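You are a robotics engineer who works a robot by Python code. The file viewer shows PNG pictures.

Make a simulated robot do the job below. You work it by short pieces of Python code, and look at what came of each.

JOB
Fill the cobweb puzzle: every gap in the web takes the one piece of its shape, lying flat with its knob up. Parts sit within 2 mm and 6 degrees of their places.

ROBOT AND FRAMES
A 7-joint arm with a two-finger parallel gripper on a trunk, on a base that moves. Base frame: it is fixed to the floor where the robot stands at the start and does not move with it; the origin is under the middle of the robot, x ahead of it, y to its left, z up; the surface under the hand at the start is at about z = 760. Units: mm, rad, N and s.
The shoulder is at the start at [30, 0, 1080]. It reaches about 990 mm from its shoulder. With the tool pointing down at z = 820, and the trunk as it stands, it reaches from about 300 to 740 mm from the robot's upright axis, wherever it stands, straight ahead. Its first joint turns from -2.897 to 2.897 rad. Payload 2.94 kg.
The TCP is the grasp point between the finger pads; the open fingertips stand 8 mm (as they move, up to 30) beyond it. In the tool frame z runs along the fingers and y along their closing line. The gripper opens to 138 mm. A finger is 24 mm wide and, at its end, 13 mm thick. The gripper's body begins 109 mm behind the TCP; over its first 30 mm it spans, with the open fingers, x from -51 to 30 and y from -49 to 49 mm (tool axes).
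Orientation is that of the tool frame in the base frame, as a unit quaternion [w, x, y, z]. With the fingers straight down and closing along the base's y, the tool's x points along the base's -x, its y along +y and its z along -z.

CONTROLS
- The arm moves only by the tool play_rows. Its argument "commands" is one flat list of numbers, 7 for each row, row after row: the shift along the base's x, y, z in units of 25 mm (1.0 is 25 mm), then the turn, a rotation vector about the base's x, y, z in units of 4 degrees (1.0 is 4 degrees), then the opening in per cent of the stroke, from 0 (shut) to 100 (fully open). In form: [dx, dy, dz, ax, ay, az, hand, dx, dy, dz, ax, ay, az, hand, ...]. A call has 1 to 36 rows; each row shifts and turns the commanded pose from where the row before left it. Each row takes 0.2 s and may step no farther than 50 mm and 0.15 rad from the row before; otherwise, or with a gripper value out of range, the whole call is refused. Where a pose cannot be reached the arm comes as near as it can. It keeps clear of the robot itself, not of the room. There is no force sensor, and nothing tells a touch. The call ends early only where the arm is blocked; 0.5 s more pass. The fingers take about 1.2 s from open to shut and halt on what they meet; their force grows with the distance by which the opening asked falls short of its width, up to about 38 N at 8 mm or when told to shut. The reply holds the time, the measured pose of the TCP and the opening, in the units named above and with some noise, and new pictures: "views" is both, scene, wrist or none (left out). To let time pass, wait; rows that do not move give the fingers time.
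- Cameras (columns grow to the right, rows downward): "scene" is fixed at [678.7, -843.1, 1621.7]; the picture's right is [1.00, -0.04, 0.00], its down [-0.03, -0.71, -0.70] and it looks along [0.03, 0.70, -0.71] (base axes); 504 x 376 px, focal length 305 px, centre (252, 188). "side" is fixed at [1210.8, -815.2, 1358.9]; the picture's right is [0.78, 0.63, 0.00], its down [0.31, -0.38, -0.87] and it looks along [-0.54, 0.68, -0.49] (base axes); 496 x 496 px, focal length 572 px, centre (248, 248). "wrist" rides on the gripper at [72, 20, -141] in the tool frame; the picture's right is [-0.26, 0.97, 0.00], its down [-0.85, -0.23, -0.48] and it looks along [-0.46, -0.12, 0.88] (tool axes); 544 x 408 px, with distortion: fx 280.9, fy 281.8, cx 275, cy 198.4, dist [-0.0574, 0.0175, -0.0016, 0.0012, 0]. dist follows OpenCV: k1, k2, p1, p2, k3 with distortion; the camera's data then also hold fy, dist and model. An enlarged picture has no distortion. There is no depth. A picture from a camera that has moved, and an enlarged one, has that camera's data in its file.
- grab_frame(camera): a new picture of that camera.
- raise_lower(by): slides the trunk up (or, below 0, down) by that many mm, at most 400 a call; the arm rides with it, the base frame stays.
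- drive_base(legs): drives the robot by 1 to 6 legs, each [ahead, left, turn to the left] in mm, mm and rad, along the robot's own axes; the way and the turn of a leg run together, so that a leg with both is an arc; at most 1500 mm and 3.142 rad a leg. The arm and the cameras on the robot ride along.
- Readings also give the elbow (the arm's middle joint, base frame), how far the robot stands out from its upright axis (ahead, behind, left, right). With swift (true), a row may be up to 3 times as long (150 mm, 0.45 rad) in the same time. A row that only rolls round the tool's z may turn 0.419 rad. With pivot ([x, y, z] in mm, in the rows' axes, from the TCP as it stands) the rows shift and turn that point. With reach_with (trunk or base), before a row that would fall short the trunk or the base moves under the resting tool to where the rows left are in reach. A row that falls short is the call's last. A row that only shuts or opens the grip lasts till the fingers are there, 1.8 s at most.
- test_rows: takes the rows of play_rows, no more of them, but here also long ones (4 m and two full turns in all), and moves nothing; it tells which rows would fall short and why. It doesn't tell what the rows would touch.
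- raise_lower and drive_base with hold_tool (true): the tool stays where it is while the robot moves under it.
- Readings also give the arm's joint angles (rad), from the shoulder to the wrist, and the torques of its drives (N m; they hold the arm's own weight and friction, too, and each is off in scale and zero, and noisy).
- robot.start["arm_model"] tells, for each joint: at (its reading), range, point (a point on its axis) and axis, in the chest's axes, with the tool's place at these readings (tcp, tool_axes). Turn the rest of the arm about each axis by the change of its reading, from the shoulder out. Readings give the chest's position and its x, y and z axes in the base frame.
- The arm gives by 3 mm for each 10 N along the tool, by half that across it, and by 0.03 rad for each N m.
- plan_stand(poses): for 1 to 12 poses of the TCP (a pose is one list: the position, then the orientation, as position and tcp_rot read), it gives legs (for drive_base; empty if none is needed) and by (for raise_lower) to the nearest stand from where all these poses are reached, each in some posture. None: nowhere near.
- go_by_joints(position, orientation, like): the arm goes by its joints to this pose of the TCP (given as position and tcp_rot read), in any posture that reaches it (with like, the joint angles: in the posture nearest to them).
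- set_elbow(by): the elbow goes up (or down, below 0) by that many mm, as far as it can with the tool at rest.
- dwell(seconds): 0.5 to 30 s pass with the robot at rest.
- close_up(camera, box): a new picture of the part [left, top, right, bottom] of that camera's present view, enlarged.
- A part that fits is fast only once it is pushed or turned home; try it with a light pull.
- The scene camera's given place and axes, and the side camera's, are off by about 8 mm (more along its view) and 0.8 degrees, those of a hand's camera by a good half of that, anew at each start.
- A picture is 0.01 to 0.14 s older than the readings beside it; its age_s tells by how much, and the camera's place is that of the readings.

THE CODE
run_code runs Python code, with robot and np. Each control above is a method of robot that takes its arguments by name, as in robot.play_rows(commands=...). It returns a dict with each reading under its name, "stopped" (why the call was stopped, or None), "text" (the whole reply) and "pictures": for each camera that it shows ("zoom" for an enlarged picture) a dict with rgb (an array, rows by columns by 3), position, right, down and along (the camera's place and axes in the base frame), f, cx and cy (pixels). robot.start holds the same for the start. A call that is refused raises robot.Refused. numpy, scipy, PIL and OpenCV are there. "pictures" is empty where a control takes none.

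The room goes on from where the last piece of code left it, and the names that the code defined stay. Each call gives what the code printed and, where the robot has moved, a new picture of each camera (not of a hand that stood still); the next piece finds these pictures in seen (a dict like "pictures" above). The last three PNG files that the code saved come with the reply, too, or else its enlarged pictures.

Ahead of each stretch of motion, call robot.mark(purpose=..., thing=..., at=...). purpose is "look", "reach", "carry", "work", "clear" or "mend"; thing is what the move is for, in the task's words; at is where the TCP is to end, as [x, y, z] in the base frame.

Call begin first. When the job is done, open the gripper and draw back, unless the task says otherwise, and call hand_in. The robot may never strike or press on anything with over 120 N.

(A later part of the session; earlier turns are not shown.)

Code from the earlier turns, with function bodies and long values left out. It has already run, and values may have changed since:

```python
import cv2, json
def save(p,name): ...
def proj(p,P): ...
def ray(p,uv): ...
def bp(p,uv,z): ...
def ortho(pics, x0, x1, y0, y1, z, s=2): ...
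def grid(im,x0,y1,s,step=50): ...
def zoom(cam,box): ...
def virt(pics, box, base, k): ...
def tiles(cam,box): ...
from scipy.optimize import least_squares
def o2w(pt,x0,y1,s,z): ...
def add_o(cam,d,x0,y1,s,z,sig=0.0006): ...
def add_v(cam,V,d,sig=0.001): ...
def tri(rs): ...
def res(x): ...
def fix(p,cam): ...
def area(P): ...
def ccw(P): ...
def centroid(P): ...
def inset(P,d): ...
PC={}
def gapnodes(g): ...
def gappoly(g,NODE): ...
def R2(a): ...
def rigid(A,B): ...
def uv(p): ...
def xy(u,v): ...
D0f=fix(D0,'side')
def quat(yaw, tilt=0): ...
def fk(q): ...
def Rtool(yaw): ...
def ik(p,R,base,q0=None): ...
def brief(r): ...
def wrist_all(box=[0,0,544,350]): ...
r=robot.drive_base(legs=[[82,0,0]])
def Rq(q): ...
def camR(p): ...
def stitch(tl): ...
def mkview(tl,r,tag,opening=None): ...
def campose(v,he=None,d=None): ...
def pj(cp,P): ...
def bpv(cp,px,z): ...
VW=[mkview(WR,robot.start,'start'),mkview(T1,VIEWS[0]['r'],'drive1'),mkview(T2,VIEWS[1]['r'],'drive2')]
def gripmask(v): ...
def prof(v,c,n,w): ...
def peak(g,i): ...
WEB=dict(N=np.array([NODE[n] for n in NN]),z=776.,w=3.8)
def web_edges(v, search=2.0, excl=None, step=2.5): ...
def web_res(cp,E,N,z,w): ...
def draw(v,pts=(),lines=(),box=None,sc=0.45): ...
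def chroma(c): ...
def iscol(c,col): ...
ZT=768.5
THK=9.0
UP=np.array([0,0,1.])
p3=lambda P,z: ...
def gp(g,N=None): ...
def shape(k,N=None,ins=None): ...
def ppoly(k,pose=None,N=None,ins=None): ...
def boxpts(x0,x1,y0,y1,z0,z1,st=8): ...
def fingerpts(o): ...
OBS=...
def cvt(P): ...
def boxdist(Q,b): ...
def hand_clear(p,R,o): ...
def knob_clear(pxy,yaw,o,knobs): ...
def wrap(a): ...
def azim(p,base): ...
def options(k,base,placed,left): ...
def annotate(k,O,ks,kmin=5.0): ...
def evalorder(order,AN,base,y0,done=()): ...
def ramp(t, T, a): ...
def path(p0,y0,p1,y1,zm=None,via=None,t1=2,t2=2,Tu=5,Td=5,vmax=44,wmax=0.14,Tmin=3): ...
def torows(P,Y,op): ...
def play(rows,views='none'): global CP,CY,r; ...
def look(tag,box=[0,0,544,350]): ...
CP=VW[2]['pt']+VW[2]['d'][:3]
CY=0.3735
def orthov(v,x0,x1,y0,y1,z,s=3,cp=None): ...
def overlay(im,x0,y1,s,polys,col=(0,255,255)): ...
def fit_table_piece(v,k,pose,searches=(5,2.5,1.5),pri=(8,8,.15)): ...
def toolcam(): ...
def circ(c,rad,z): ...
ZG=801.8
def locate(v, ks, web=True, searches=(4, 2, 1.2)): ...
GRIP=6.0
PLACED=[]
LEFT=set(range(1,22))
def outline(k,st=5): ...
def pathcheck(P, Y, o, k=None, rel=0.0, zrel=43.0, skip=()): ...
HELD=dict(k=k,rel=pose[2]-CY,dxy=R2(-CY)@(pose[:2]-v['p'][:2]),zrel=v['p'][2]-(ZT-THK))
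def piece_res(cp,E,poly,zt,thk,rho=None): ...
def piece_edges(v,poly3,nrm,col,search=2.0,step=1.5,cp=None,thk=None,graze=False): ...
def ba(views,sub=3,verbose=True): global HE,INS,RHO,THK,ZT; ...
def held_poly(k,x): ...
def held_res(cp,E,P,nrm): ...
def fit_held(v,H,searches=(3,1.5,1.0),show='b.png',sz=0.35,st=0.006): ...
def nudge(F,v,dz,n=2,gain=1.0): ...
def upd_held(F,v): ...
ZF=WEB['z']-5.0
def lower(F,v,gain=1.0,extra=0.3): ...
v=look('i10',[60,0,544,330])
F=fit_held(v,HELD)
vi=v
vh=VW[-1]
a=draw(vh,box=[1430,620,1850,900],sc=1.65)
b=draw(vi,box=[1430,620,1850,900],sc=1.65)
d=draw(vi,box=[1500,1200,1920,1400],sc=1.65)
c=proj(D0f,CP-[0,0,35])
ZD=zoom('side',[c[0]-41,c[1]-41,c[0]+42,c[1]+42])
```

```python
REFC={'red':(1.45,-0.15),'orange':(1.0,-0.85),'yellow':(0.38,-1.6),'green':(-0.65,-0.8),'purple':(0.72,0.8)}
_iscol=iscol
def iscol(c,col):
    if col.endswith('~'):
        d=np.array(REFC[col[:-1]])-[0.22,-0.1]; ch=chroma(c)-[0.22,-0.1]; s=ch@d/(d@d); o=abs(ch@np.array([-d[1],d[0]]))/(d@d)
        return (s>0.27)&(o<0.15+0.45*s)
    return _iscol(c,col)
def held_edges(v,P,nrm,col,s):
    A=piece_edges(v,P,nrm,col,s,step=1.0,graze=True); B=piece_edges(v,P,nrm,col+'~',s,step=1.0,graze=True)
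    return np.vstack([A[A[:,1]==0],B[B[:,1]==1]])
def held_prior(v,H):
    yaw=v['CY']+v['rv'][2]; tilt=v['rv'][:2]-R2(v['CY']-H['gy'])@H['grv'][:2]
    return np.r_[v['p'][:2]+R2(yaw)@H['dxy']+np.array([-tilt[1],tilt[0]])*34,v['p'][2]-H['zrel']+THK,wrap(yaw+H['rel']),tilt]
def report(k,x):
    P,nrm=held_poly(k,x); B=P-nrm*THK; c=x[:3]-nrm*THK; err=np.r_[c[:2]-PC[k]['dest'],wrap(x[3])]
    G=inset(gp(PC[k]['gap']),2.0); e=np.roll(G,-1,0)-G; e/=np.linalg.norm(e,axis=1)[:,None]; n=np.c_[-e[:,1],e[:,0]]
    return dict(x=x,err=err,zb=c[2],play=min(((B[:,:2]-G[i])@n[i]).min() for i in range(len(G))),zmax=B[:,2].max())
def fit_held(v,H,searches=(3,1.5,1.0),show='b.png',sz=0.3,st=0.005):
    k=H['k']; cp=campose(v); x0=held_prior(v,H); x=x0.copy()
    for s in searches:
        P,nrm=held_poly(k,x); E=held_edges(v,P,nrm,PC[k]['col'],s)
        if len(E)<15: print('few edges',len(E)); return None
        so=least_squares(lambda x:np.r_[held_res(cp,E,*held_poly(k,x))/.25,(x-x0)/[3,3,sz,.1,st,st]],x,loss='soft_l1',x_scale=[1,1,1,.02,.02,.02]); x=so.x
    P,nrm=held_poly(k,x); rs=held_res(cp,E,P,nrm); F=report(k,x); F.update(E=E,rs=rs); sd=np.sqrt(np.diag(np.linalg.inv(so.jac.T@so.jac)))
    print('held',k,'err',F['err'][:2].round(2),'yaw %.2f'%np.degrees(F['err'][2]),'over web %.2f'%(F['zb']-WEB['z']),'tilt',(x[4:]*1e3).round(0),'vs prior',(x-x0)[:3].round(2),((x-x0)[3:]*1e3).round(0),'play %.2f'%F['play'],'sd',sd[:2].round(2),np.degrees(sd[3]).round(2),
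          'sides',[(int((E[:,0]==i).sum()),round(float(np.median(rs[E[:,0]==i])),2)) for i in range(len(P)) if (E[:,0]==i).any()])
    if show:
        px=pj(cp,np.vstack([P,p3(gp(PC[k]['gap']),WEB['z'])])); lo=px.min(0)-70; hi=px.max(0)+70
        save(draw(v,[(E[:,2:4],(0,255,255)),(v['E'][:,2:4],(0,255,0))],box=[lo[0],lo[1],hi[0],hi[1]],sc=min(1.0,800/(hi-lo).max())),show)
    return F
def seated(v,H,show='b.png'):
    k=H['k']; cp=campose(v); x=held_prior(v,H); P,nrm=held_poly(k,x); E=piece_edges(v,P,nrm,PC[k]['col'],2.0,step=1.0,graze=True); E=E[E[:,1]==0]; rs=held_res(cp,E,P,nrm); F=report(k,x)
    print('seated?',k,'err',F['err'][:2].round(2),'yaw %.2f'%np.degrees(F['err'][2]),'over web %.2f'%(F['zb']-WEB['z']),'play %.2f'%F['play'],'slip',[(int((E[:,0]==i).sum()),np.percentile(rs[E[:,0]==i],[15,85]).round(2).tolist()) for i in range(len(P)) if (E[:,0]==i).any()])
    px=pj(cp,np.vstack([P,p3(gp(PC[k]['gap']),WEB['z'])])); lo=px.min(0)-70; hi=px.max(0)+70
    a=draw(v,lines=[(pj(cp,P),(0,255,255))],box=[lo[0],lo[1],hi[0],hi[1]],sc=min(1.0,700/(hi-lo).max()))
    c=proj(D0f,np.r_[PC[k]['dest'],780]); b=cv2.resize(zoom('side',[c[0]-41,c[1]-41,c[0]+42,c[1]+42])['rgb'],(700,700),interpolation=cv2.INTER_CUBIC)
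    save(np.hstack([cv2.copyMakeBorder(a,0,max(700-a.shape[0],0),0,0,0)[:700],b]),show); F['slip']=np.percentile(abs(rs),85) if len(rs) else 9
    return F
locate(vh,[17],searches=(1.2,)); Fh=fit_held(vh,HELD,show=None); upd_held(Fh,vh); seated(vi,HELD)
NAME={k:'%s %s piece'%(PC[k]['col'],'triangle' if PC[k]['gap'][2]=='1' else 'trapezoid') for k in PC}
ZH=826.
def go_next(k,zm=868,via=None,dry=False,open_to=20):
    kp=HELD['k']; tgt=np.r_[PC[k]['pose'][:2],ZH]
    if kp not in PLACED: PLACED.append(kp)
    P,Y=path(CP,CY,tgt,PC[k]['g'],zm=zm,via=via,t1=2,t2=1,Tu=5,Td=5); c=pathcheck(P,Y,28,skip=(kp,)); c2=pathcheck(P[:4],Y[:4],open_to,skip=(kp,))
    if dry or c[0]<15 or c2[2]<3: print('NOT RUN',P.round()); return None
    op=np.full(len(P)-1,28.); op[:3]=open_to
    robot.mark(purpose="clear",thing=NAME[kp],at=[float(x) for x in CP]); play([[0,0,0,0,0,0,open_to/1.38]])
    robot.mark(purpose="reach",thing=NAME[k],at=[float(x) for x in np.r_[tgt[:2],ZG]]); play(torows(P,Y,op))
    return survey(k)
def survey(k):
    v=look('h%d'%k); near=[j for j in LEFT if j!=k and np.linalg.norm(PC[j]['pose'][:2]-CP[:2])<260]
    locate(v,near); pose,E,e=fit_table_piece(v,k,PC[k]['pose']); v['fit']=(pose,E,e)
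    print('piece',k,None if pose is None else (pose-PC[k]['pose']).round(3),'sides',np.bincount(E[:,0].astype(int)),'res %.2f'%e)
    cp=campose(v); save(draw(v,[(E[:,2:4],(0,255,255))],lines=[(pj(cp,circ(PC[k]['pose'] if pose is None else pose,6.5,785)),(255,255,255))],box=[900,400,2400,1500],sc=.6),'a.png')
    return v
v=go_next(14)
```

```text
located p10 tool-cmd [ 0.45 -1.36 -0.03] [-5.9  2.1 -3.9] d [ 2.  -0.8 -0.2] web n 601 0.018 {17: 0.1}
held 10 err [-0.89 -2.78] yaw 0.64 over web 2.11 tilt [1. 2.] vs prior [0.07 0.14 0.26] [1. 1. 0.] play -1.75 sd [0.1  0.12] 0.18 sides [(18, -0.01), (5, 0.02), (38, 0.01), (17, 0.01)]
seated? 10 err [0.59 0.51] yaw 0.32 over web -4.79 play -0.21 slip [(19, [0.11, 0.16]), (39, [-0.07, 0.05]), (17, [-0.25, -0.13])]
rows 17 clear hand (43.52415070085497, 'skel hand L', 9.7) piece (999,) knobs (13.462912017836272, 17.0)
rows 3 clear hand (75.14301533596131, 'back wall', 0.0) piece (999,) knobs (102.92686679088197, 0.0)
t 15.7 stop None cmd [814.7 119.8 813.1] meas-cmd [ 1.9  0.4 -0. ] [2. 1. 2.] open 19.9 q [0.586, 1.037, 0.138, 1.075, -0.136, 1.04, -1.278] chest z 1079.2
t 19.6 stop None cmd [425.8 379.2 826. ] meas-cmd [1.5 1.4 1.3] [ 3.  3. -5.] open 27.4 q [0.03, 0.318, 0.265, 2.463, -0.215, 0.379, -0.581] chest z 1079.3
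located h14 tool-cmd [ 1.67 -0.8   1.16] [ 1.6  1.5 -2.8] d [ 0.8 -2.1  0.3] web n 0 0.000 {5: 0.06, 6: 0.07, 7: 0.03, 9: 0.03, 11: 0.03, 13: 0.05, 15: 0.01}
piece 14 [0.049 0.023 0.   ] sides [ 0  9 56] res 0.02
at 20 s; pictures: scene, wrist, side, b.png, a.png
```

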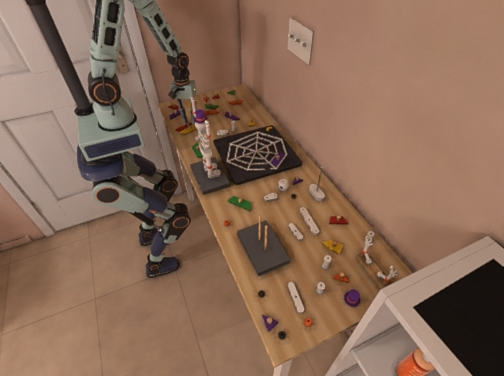

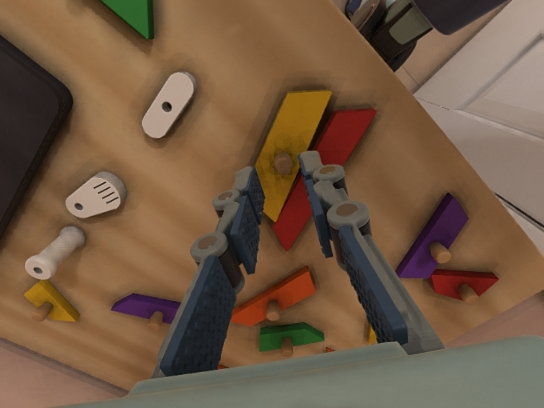

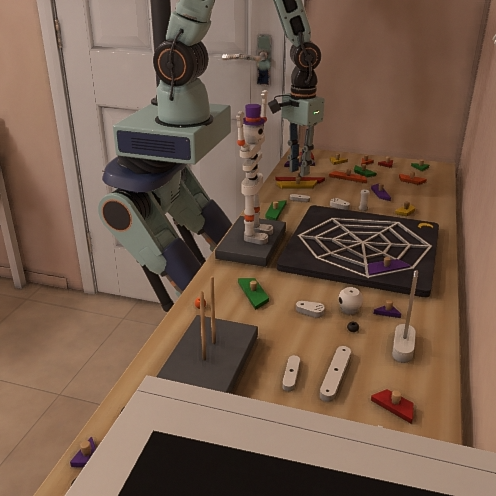

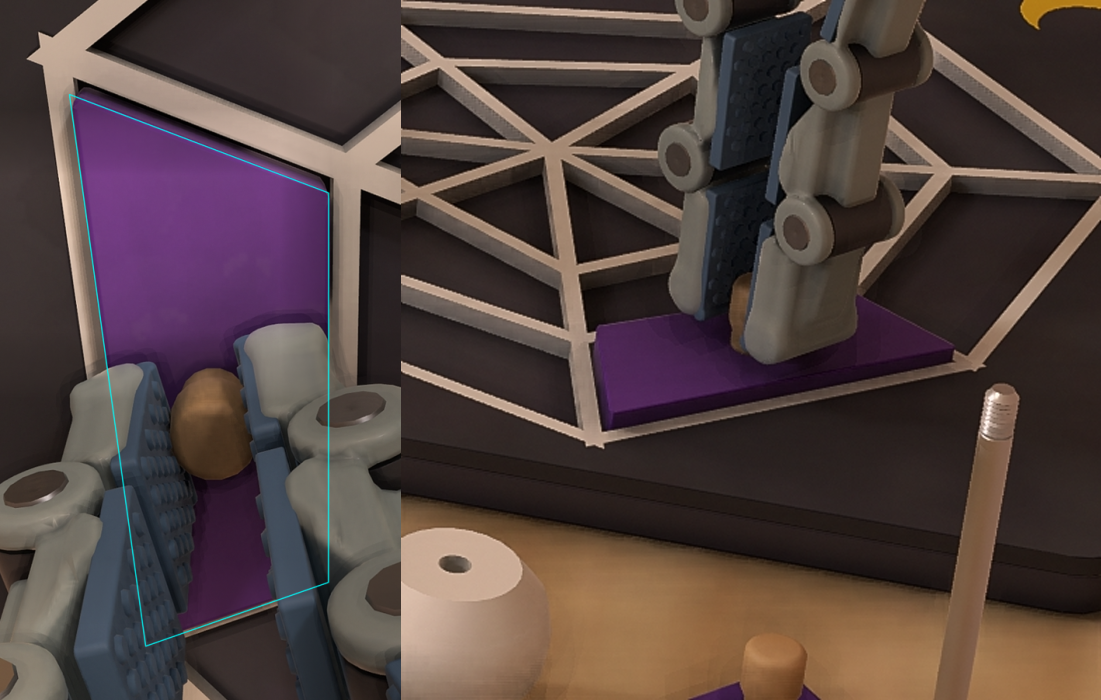

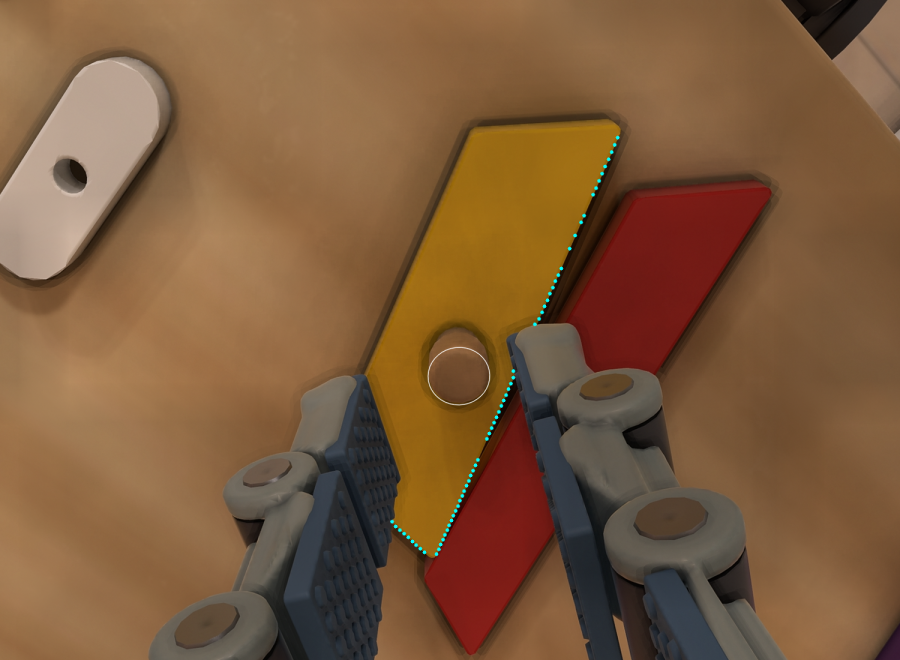

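```python
def arm_clear(r):
    q=np.array(r['joint angles']); pts=fk(q)[2]@np.array(r['chest axes'])+r['chest position']
    Q=np.vstack([np.linspace(pts[a],pts[b],15) for a,b in ((1,3),(3,4),(4,5))]); return round(min(boxdist(cvt(Q),b).min() for b in OBS[:4])-55)
def grasp(k,v,zg=802.4):
    global HELD
    pose,E,e=v['fit']; assert pose is not None and np.linalg.norm((pose-PC[k]['pose'])[:2])<3 and e<.3
    kc=knob_clear(pose[:2],CY,28,[PC[j]['pose'][:2] for j in LEFT if j!=k]); print('finger room',round(kc,1)); assert kc>3
    d=np.r_[pose[:2],zg]-v['p']; d[2]-=0.2; t=np.arange(5.); P=CP+np.c_[ramp(t,2,1)[:,None]*d[:2],ramp(t,4,1.5)*d[2]]
    robot.mark(purpose="reach",thing=NAME[k],at=[float(x) for x in P[-1]])
    play(np.vstack([torows(P,np.full(5,CY),28),[[0,0,0,0,0,0,28/1.38],[0,0,0,0,0,0,GRIP/1.38]]]))
    assert 11<r['opening']<14.5,'grip'
    w=look('c%d'%k); near=[j for j in LEFT if j!=k and np.linalg.norm(PC[j]['pose'][:2]-CP[:2])<260]; locate(w,near)
    # the piece as it lies gripped on the table
    x=pose.copy()
    for s in (3,1.5,1.0):
        E=piece_edges(w,p3(ppoly(k,x),ZT),UP,PC[k]['col'],s,step=1.0)
        x=least_squares(lambda x:np.r_[piece_res(campose(w),E,ppoly(k,x),ZT,THK)/.25,(x-pose)/[1,1,.03],((x[:2]-w['p'][:2])@[-np.sin(CY),np.cos(CY)])/1.0],x,loss='soft_l1').x
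    yaw=CY+w['rv'][2]; HELD=dict(k=k,rel=x[2]-yaw,dxy=R2(-yaw)@(x[:2]-w['p'][:2]),zrel=w['p'][2]-(ZT-THK),gy=CY,grv=w['rv'].copy(),src=x)
    print('gripped: moved',(x-pose).round(3),'dxy',HELD['dxy'].round(2),'zrel %.2f'%HELD['zrel'],'sides',np.bincount(E[:,0].astype(int))); return w
def carry(zm=876,via=None,hov=2.3,dry=False,minc=8,t1=2,Tu=5):
    k=HELD['k']; want=-HELD['rel']; y1=PC[k]['g']+PC[k]['tn']; y1+=wrap(want-y1)
    tgt=np.r_[PC[k]['dest']-R2(y1)@HELD['dxy']-OFFP[:2],WEB['z']+hov+HELD['zrel']-OFFP[2]]
    P,Y=path(CP,CY,tgt,y1,zm=zm,via=via,t1=t1,t2=3,Tu=Tu,Td=6,vmax=42); c=pathcheck(P,Y,13,k,HELD['rel'],HELD['zrel'])
    if dry or c[0]<15 or c[1]<minc or c[2]<4: print('NOT RUN',P.round()); return None
    robot.mark(purpose="carry",thing=NAME[k],at=[float(x) for x in tgt-[0,0,hov+5]])
    play(torows(P,Y,GRIP)); LEFT.discard(k); print('arm clear',arm_clear(r)); return measure()
def measure(tag='p'):
    v=look(tag+str(HELD['k'])); locate(v,[]); F=fit_held(v,HELD); v['F']=F
    if F is not None: upd_held(F,v)
    return v
OFFP=np.array([0.5,-0.8,0.2])
VH={14:v}; w=grasp(14,v); v=carry()
```

```text
finger room 7.3
t 21.9 stop None cmd [424.2 380.  801. ] meas-cmd [ 1.6  0.4 -0.1] [ 3.  3. -5.] open 12.7 q [-0.028, 0.396, 0.208, 2.471, -0.269, 0.291, -0.525] chest z 1079.3
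located c14 tool-cmd [ 0.95 -1.55  0.69] [ 1.8  1.8 -3.2] d [ 1.1  0.2 -0.4] web n 0 0.000 {5: 0.05, 6: 0.06, 7: 0.1, 9: 0.05, 11: 0.04, 13: 0.02, 15: 0.01}
gripped: moved [-0.199 -0.102  0.   ] dxy [ 0.74 -0.38] zrel 41.88 sides [ 0  0 57]
rows 17 clear hand (36.67872665590947, 'bone', 8.7) piece (24.11856535121683, 'bone', 7.3) knobs (6.811643007436137, 0.0)
t 25.7 stop None cmd [786.4 275.5 820. ] meas-cmd [ 0.2  0.  -0.1] [ 4. -2.  6.] open 12.7 q [0.241, 0.927, -0.049, 1.271, 0.051, 0.946, -0.031] chest z 1079.3
arm clear 141
located p14 tool-cmd [0.67 0.89 0.24] [1.6 0.6 4.1] d [-0.1  1.1  0.4] web n 462 0.013 {}
held 14 err [-0.19  1.53] yaw 0.18 over web 3.27 tilt [-2.  4.] vs prior [-0.26 -0.12  0.93] [-1. -1.  2.] play -1.10 sd [0.09 0.06] 0.08 sides [(46, 0.03), (72, 0.01), (26, -0.0)]
at 26 s; pictures: scene, wrist, side, b.png
```

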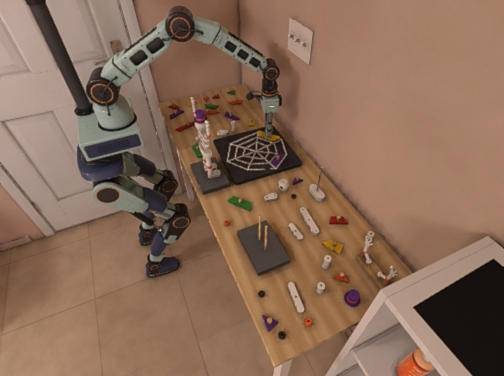

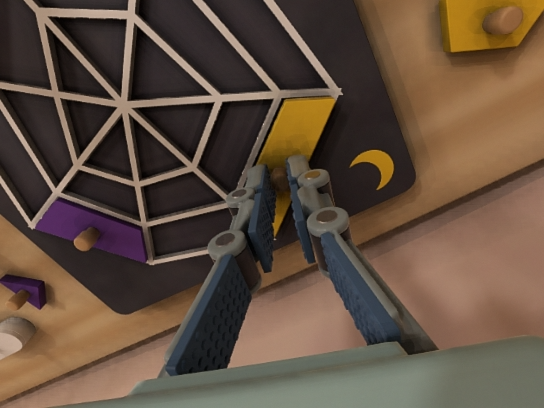

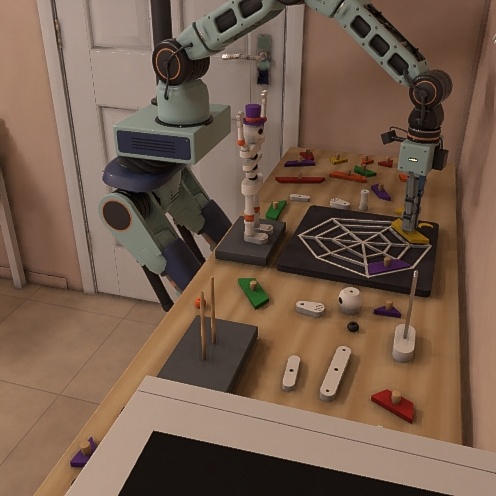

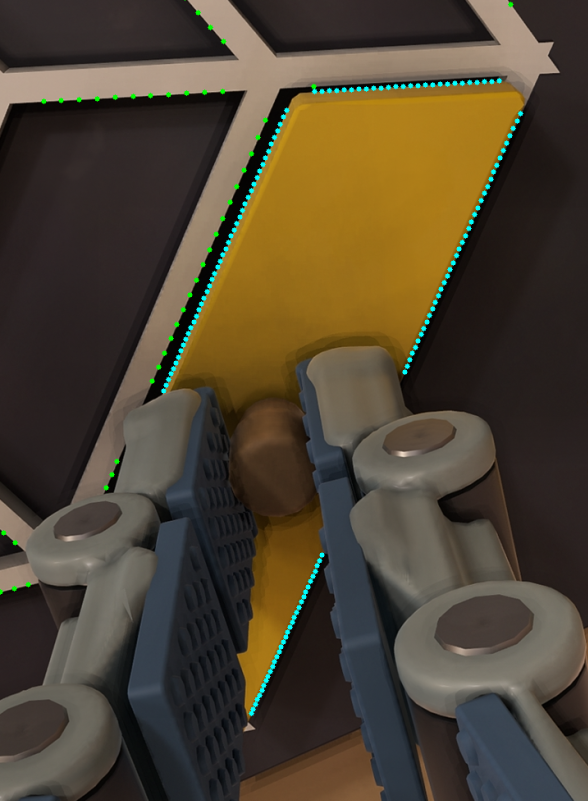

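```python
def fit_held(v,H,searches=(3,1.5,1.0),show='b.png',sz=0.1,st=0.003):
    k=H['k']; cp=campose(v); x0=np.r_[held_prior(v,H),0.03]; x=x0.copy()
    for s in searches:
        P,nrm=held_poly(k,x); E=held_edges(v,P,nrm,PC[k]['col'],s)
        if len(E)<15: print('few edges',len(E)); return None
        so=least_squares(lambda x:np.r_[(held_res(cp,E,*held_poly(k,x))-x[6])/.25,(x-x0)/[H.get('sxy',1.0),H.get('sxy',1.0),sz,.05,st,st,.08]],x,loss='soft_l1',x_scale=[1,1,1,.02,.02,.02,1]); x=so.x
    P,nrm=held_poly(k,x); rs=held_res(cp,E,P,nrm)-x[6]; F=report(k,x[:6]); F.update(E=E,rs=rs); sd=np.sqrt(np.diag(np.linalg.inv(so.jac.T@so.jac))); F['sd']=sd
    print('held',k,'err',F['err'][:2].round(2),'yaw %.2f'%np.degrees(F['err'][2]),'over web %.2f'%(F['zb']-WEB['z']),'tilt',(x[4:6]*1e3).round(0),'vs prior',(x-x0)[:3].round(2),((x-x0)[3:6]*1e3).round(0),'bias %.2f'%x[6],'play %.2f'%F['play'],'sd',sd[:2].round(2),np.degrees(sd[3]).round(2),
          'sides',[(int((E[:,0]==i).sum()),round(float(np.median(rs[E[:,0]==i])),2)) for i in range(len(P)) if (E[:,0]==i).any()])
    if show:
        px=pj(cp,np.vstack([P,p3(gp(PC[k]['gap']),WEB['z'])])); lo=px.min(0)-70; hi=px.max(0)+70
        save(draw(v,[(E[:,2:4],(0,255,255)),(v['E'][:,2:4],(0,255,0))],box=[lo[0],lo[1],hi[0],hi[1]],sc=min(1.0,700/(hi-lo).max())),show)
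    return F
F=fit_held(v,HELD); upd_held(F,v); VP={14:v}
play(nudge(F,v,-(F['zb']-WEB['z']-1.0)))
v=measure('q')
```

```text
held 14 err [0.06 1.55] yaw 0.15 over web 2.35 tilt [-1.  2.] vs prior [0.23 0.02 0.01] [-0. -0.  0.] bias 0.10 play -1.22 sd [0.06 0.05] 0.06 sides [(46, 0.01), (74, 0.01), (26, -0.0)]
t 26.4 stop None cmd [786.3 273.9 818.7] meas-cmd [-0.3  0.9  0.1] [ 2. -2. -1.] open 12.7 q [0.243, 0.929, -0.051, 1.272, 0.052, 0.942, -0.026] chest z 1079.3
located q14 tool-cmd [0.65 0.86 0.18] [ 1.6  0.1 -1.6] d [0.4 0.7 0.5] web n 467 0.014 {}
held 14 err [-0.02 -0.04] yaw -0.33 over web 0.94 tilt [-1.  1.] vs prior [-0.02 -0.01  0.01] [ 0. -0.  0.] bias 0.07 play 0.03 sd [0.06 0.05] 0.06 sides [(46, 0.01), (74, 0.01), (26, -0.0)]
at 26 s; pictures: scene, wrist, side, b.png
```

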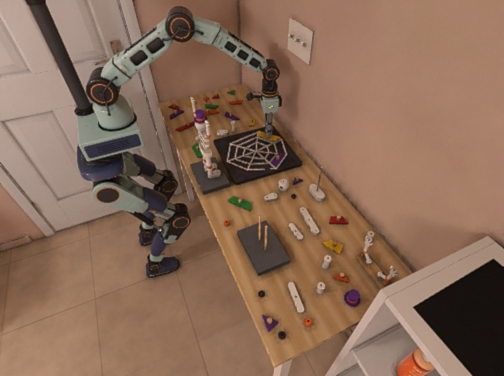

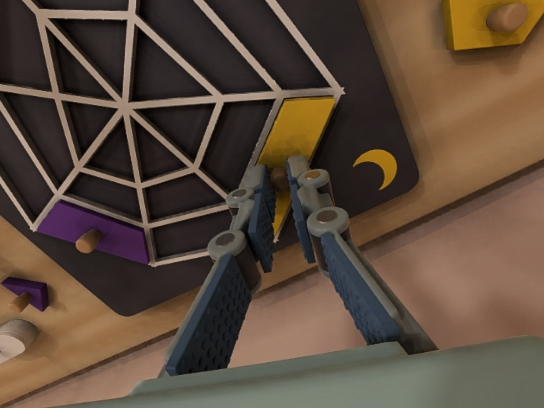

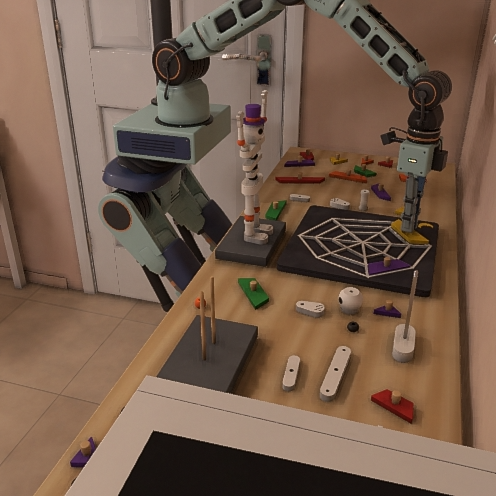

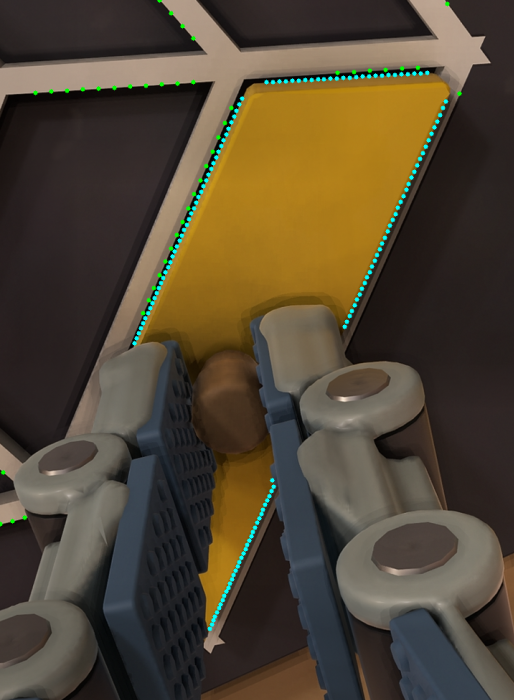

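```python
def nudge(F,v,dz,n=2,gain=1.0):
    dy=-(F['err'][2]-0.7*v['rv'][2]); c=F['err'][:2]+PC[HELD['k']]['dest']-v['p'][:2]
    d=-F['err'][:2]*gain-(R2(dy)@c-c)
    return np.tile(np.r_[d/25,dz/25,0,0,np.degrees(dy)/4,0]/n+np.r_[np.zeros(6),GRIP/1.38],(n,1))
def insert(v,extra=0.2):
    play(lower(v['F'],v,1.0,extra)); w=look('i%d'%HELD['k']); locate(w,[]); w['F']=seated(w,HELD); return w
vi=insert(v)
```

```text
t 27.6 stop None cmd [786.3 274.  812.5] meas-cmd [ 0.9 -0.6  1.7] [ 2. -2.  2.] open 12.7 q [0.243, 0.935, -0.049, 1.272, 0.051, 0.934, -0.035] chest z 1079.3
located i14 tool-cmd [0.42 0.95 1.21] [1.9 0.3 2.3] d [0.8 1.1 0.9] web n 475 0.017 {}
seated? 14 err [-0.24  0.1 ] yaw 0.16 over web -4.17 play 0.18 slip [(74, [0.07, 0.09])]
at 28 s; pictures: scene, wrist, side, b.png
```

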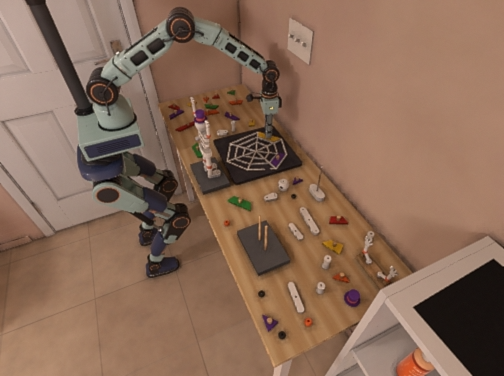

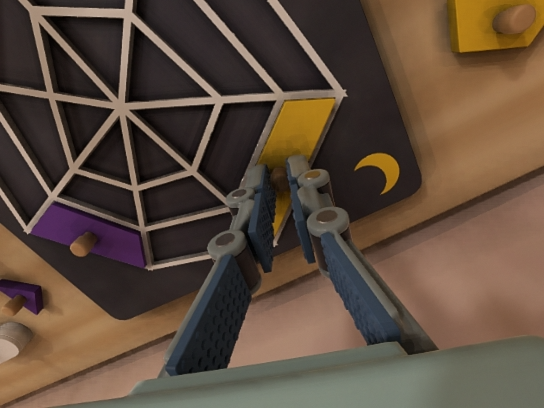

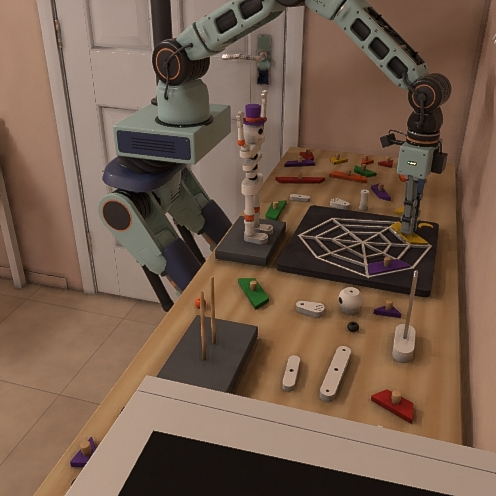

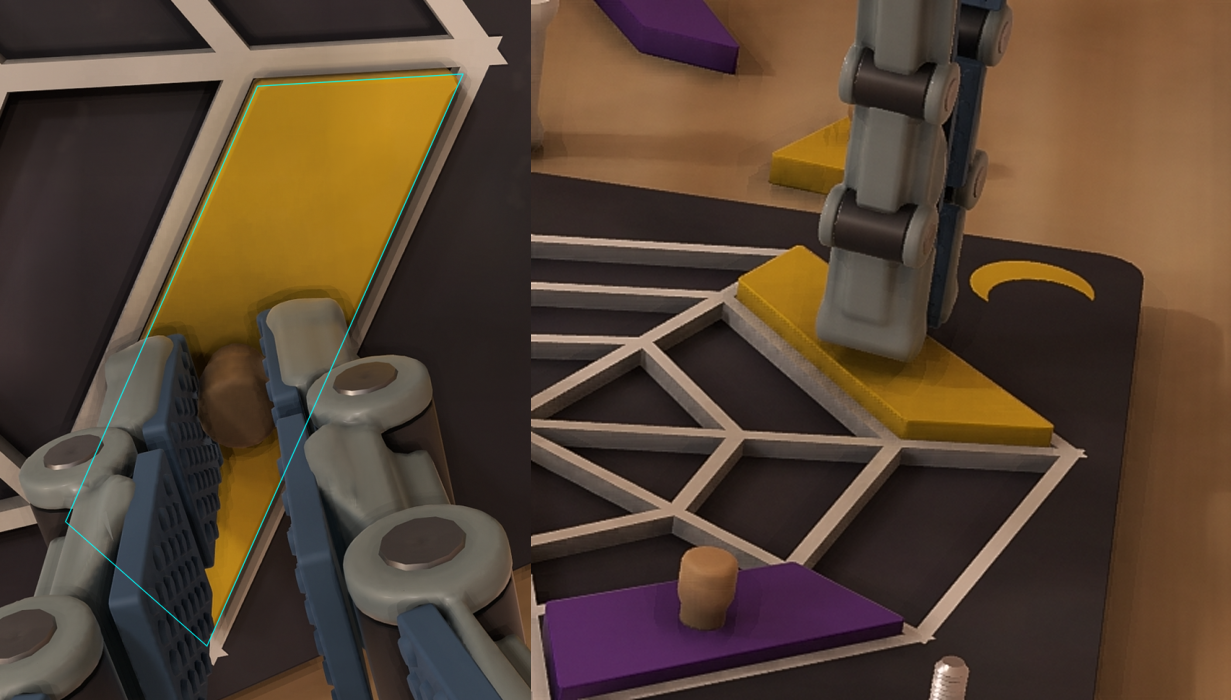

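```python
def align(v):
    for i in range(3):
        F=v['F']; assert F is not None and np.linalg.norm(F['err'][:2])<5 and abs(F['err'][2])<.1 and F['sd'][:2].max()<.3,'odd fit'
        if np.linalg.norm(F['err'][:2])<(0.3 if i==0 else 0.4) and abs(F['err'][2])<np.radians(0.6): return v
        play(nudge(F,v,-max(F['zb']-WEB['z']-1.1,0.0))); v=measure('q')
    raise Exception('not aligned')
v=go_next(1); VH[1]=v
w=grasp(1,v); v=carry(); VP[1]=v
```

```text
rows 17 clear hand (42.6009949196349, 'left wall', 16.0) piece (999,) knobs (13.462912017836263, 17.0)
rows 3 clear hand (53.68094119357511, 'back wall', 3.0) piece (999,) knobs (122.09334100595964, 0.0)
t 28.2 stop None cmd [786.3 274.  812.5] meas-cmd [ 0.9 -0.6  1.6] [ 2. -2.  2.] open 19.4 q [0.243, 0.935, -0.049, 1.272, 0.051, 0.934, -0.035] chest z 1079.3
t 32.0 stop None cmd [624.5 713.  826. ] meas-cmd [-1.8 -0.3 -0.1] [ 0. -4. -2.] open 27.8 q [-0.483, 1.105, -0.028, 0.89, 0.024, 1.145, 0.688] chest z 1079.3
located h1 tool-cmd [-1.01  0.36  0.89] [ 0.3 -1.6  0.1] d [0.7 0.6 0.2] web n 0 0.000 {2: 0.01, 7: 0.06, 8: 0.04, 9: 0.08, 11: 0.06}
piece 1 [-0.004  0.    -0.002] sides [ 0 22] res 0.01
finger room 71.9
t 34.1 stop None cmd [625.5 712.7 801.3] meas-cmd [-1.2  0.8 -0.1] [ 0. -4. -2.] open 12.8 q [-0.482, 1.143, -0.026, 0.887, 0.026, 1.11, 0.688] chest z 1079.3
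located c1 tool-cmd [-0.95  0.85  0.56] [ 1.3 -1.8  0.1] d [1.5 0.4 0.3] web n 0 0.000 {2: 0.04, 7: 0.05, 8: 0.04}
gripped: moved [ 0.139  0.24  -0.004] dxy [ 0.04 -0.26] zrel 42.04 sides [ 0 11]
rows 21 clear hand (43.306361598695844, 'left wall', 0.0) piece (43.046007186288996, 'bone', 12.0) knobs (44.069743192662564, 15.0)
t 38.6 stop None cmd [746.8 215.6 820.2] meas-cmd [ 0.1  1.  -0.7] [-1.  2. -2.] open 12.8 q [0.468, 0.824, 0.155, 1.484, -0.152, 0.846, -1.056] chest z 1079.3
arm clear 128
located p1 tool-cmd [ 0.67 -0.4   0.53] [-1.9  3.  -2. ] d [ 1.3  0.8 -0.2] web n 503 0.014 {}
held 1 err [ 0.15 -0.21] yaw 0.51 over web 2.64 tilt [-4.  3.] vs prior [ 0.11 -0.43  0.01] [11.  0. -0.] bias 0.23 play -0.02 sd [0.09 0.1 ] 0.33 sides [(22, 0.06), (9, 0.01), (24, 0.02)]
at 39 s; pictures: scene, wrist, side, a.png, b.png
```

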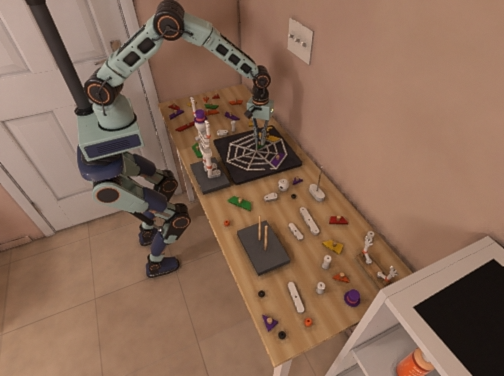

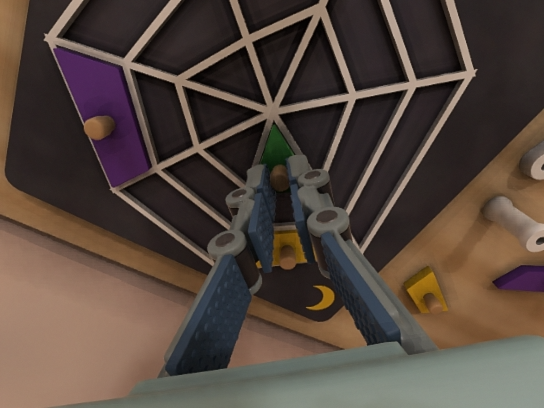

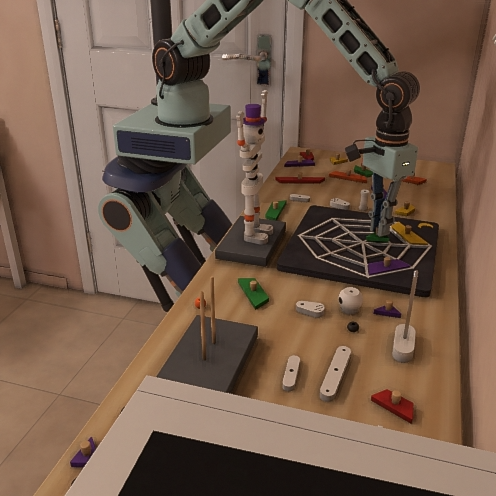

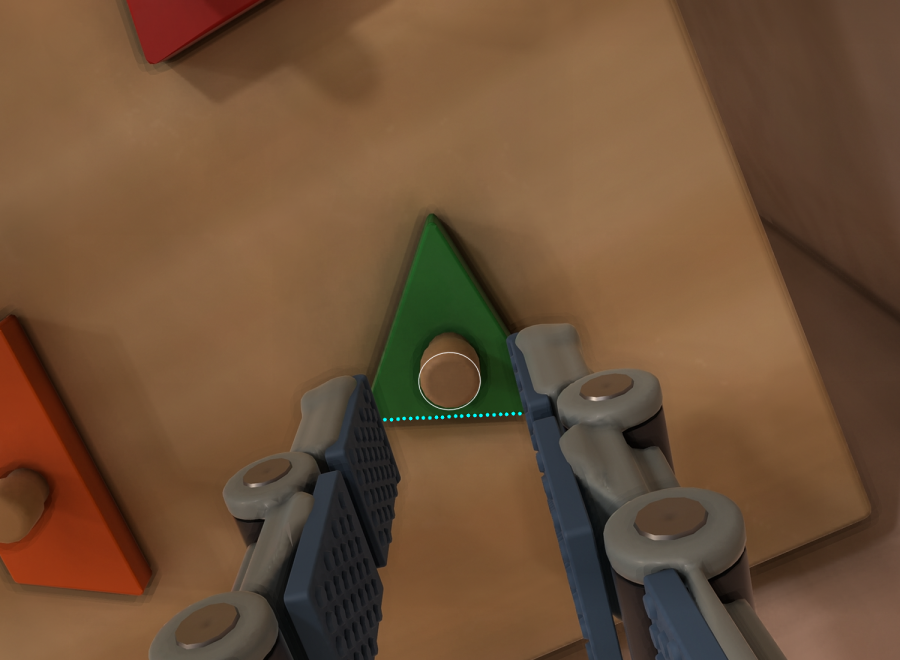

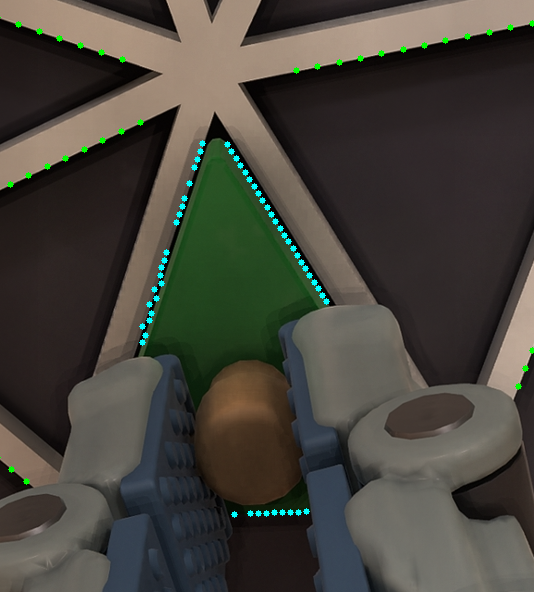

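```python
def iscol(c,col):
    if col.endswith('~'):
        d=np.array(REFC[col[:-1]])-[0.22,-0.1]; ch=chroma(c)-[0.22,-0.1]; s=ch@d/(d@d); o=abs(ch@np.array([-d[1],d[0]]))/(d@d)
        return (s>0.27)&(o<0.15+0.45*s)&(np.max(c,-1)>22)
    return _iscol(c,col)&(np.max(c,-1)>18)
F=fit_held(v,HELD); v['F']=F
cp=campose(v); P,nrm=held_poly(1,F['x']); im=v['img'].copy()
for p in F['E'][:,2:4]: im[int(round(p[1])),int(round(p[0]))]=(0,255,255)
save(cv2.resize(np.clip(im[700:1200,1450:1850].astype(float)*1.5,0,255).astype(np.uint8),None,fx=2.4,fy=2.4,interpolation=cv2.INTER_CUBIC),'a.png')
```

```text
held 1 err [0.11 0.01] yaw 0.09 over web 2.63 tilt [-4.  3.] vs prior [-0.05  0.23  0.01] [-7.  0.  0.] bias 0.07 play 0.40 sd [0.08 0.08] 0.26 sides [(28, 0.0), (8, 0.01), (24, 0.01)]
at 39 s; pictures: b.png, a.png
```

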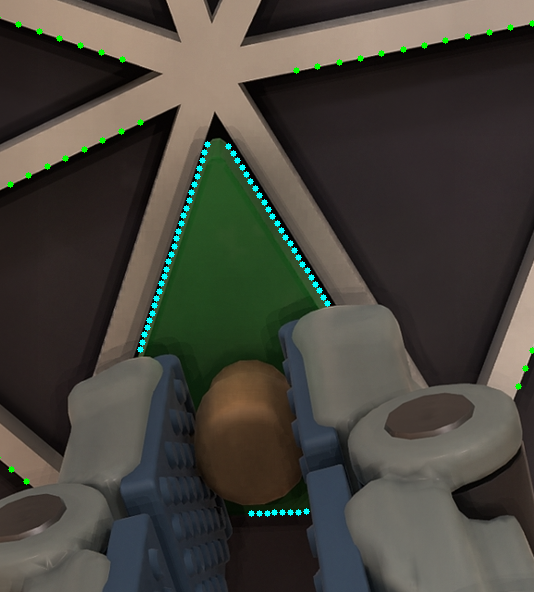

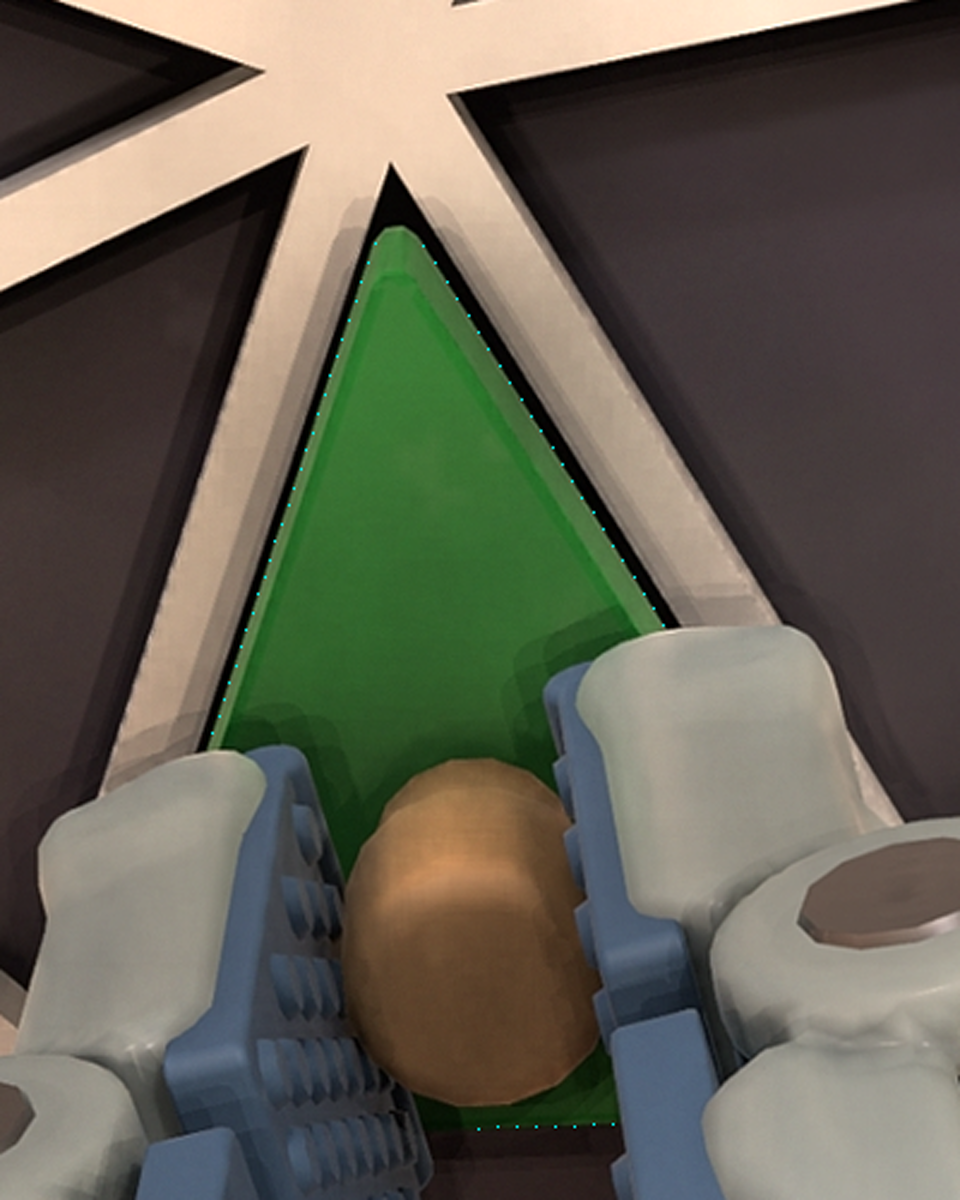

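```python
upd_held(F,v); vi=insert(v,0.4)
```

```text
t 39.7 stop None cmd [746.7 215.6 812.1] meas-cmd [-1.   0.4  1. ] [-1.  2.  0.] open 12.8 q [0.466, 0.834, 0.154, 1.487, -0.154, 0.834, -1.052] chest z 1079.3
located i1 tool-cmd [0.44 0.18 1.57] [-1.9  2.9  0.4] d [-0.6 -0.5 -0.1] web n 483 0.014 {}
seated? 1 err [-0.21  0.58] yaw 0.05 over web -4.36 play 0.03 slip [(8, [0.19, 0.22])]
at 40 s; pictures: scene, wrist, side, b.png
```

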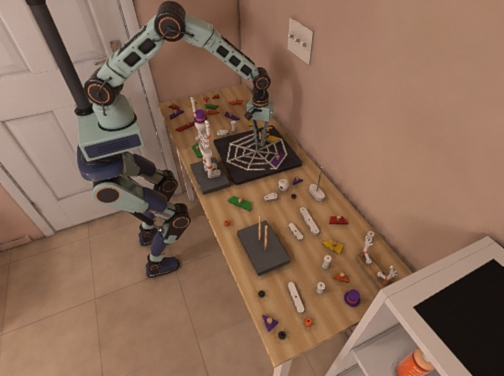

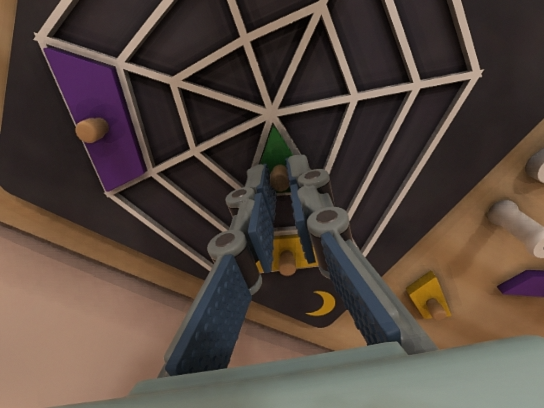

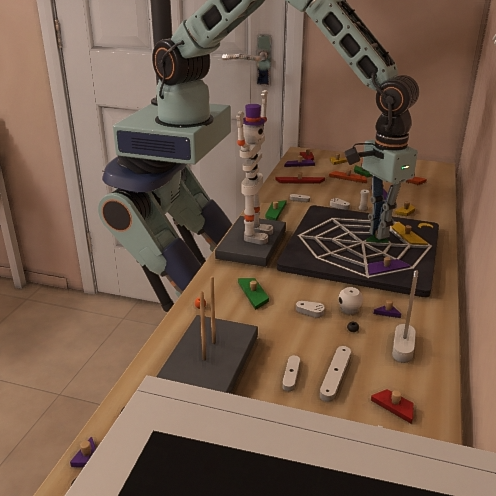

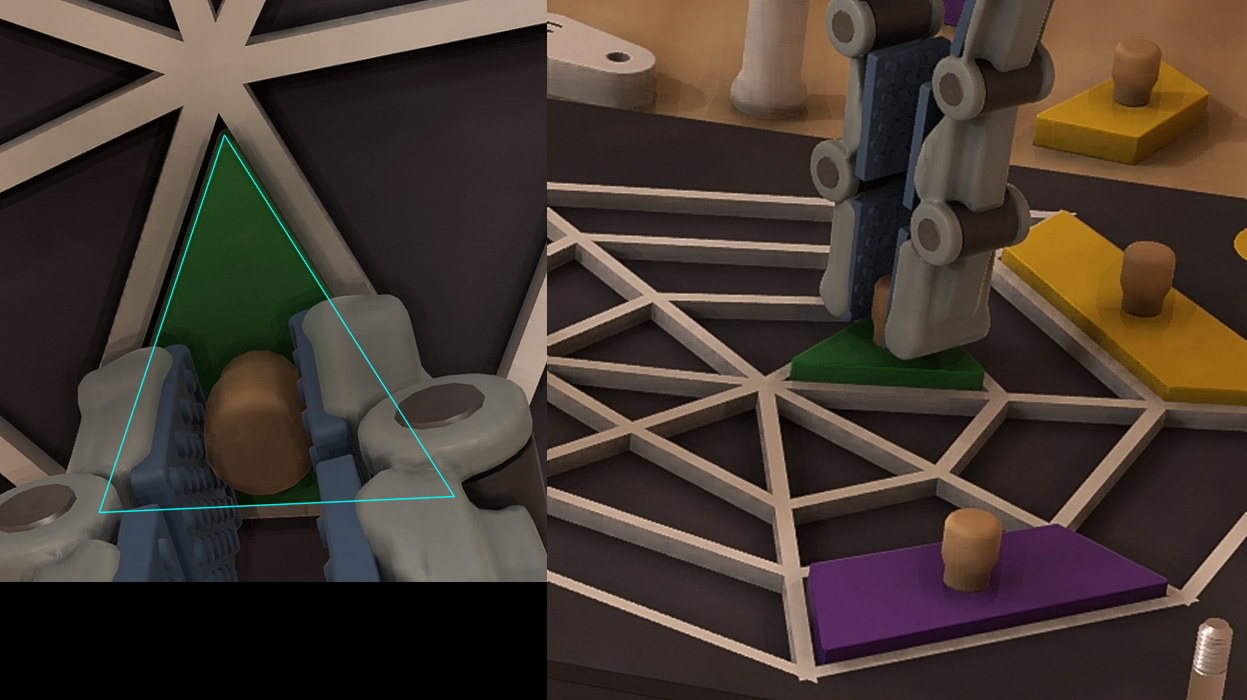

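```python
def cycle(k,go={},ca={}):
    global v,w,vi
    assert vi['F']['zb']-WEB['z']<-3.5 and vi['F']['slip']<.6,'last piece not seated'
    v=go_next(k,**go); VH[k]=v; w=grasp(k,v); v=carry(**ca); VP[k]=v; v=align(v); vi=insert(v,0.1)
OFFP=np.array([0.6,-0.3,0.4])
cycle(8)
```

```text
rows 16 clear hand (43.56538738649012, 'bone', 7.3) piece (999,) knobs (13.462912017836251, 16.0)
rows 3 clear hand (103.03386560245133, 'back wall', 3.0) piece (999,) knobs (51.188662155990826, 0.0)
t 40.3 stop None cmd [746.7 215.6 812.1] meas-cmd [-1.2  0.4  1. ] [-1.  2.  0.] open 19.7 q [0.466, 0.834, 0.154, 1.487, -0.154, 0.833, -1.052] chest z 1079.3
t 44.0 stop None cmd [645.6 606.9 826. ] meas-cmd [-0.3  1.2  1.1] [-3.  1. -3.] open 27.6 q [-0.232, 0.925, 0.169, 1.264, -0.166, 0.967, -0.333] chest z 1079.3
located h8 tool-cmd [-0.28  0.65  0.54] [-2.6  0.  -0.7] d [ 0.5 -0.8  0. ] web n 0 0.000 {2: 0.04, 3: 0.03, 7: 0.07}
piece 8 [-0.011  0.07   0.   ] sides [ 0  0 39] res 0.01
finger room 91.8
t 46.2 stop None cmd [645.8 606.3 801.7] meas-cmd [-0.9  1.5  0.3] [-1.  2. -1.] open 13.0 q [-0.232, 0.963, 0.166, 1.265, -0.171, 0.927, -0.335] chest z 1079.3
located c8 tool-cmd [0.32 0.03 0.62] [-2.8  0.6  0.5] d [0.2 0.4 0.8] web n 0 0.000 {2: 0.06, 3: 0.06, 7: 0.07}
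gripped: moved [ 1.067 -0.252 -0.001] dxy [ 0.53 -0.26] zrel 42.44 sides [ 0  2 37 28]
rows 18 clear hand (54.74583274383065, 'back wall', 0.0) piece (55.048285332656555, 'bone', 10.0) knobs (10.508053731707282, 17.0)
t 50.1 stop None cmd [766.2 246.3 820.4] meas-cmd [-1.   1.  -0.5] [ 0. -2.  1.] open 13.0 q [0.305, 0.864, -0.012, 1.393, 0.01, 0.883, -0.34] chest z 1079.3
arm clear 147
located p8 tool-cmd [-0.43  0.64 -0.06] [-1.1  0.5  1.7] d [ 1.1 -0.4 -0.6] web n 439 0.012 {}
held 8 err [-0.83  0.64] yaw 0.06 over web 1.85 tilt [ 1. -2.] vs prior [ 0.12 -0.33  0.01] [-1. -0. -0.] bias 0.17 play -0.33 sd [0.07 0.05] 0.11 sides [(45, 0.01), (2, -0.02), (38, 0.02), (27, -0.0)]
t 50.8 stop None cmd [767.  245.7 819.6] meas-cmd [-1.6 -0.4 -0.1] [ 0. -2.  0.] open 13.0 q [0.307, 0.864, -0.012, 1.393, 0.01, 0.883, -0.342] chest z 1079.3
located q8 tool-cmd [-1.18  0.14  0.88] [-0.6  0.   1.9] d [ 0.1 -0.4 -0.3] web n 429 0.014 {}
held 8 err [-0.87 -0.33] yaw 0.11 over web 2.05 tilt [ 1. -2.] vs prior [-0.15  0.15  0.02] [ 0. -0.  0.] bias 0.17 play -0.29 sd [0.09 0.06] 0.11 sides [(44, 0.0), (2, 0.19), (37, 0.0), (13, 0.03)]
t 51.6 stop None cmd [767.9 246.  818.7] meas-cmd [-0.6  1.  -0.2] [ 0. -2.  1.] open 13.0 q [0.305, 0.869, -0.012, 1.388, 0.01, 0.885, -0.34] chest z 1079.3
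located q8 tool-cmd [-0.97  1.1   0.5 ] [-1.3  0.2  2.4] d [ 1.8  0.7 -0.4] web n 444 0.013 {}
held 8 err [0.31 0.81] yaw 0.10 over web 0.72 tilt [ 0. -2.] vs prior [ 0.11 -0.12  0.01] [-0. -0. -0.] bias 0.18 play -0.67 sd [0.07 0.05] 0.1 sides [(44, 0.01), (2, 0.03), (37, 0.01), (28, 0.0)]
t 52.3 stop None cmd [767.6 245.2 818.7] meas-cmd [-0.6  0.1  0.4] [ 0. -2.  1.] open 13.0 q [0.307, 0.869, -0.012, 1.388, 0.01, 0.883, -0.342] chest z 1079.3
located q8 tool-cmd [-0.69  0.62  0.42] [-0.7  0.3  2.4] d [ 0.3  2.1 -1.3] web n 448 0.012 {}
held 8 err [ 0.27 -0.43] yaw 0.06 over web 0.63 tilt [ 1. -2.] vs prior [0.   0.02 0.01] [-1. -0.  0.] bias 0.18 play 0.18 sd [0.07 0.05] 0.1 sides [(43, 0.01), (2, 0.04), (37, 0.01), (28, 0.0)]
Traceback (most recent call last):
  File "code42", line 7, in <module>
    cycle(8)
    ~~~~~^^^
  File "code42", line 5, in cycle
    v=go_next(k,**go); VH[k]=v; w=grasp(k,v); v=carry(**ca); VP[k]=v; v=align(v); vi=insert(v,0.1)
                                                                        ~~~~~^^^
  File "code39", line 7, in align
    raise Exception('not aligned')
Exception: not aligned
at 52 s; pictures: scene, wrist, side, a.png, b.png
```

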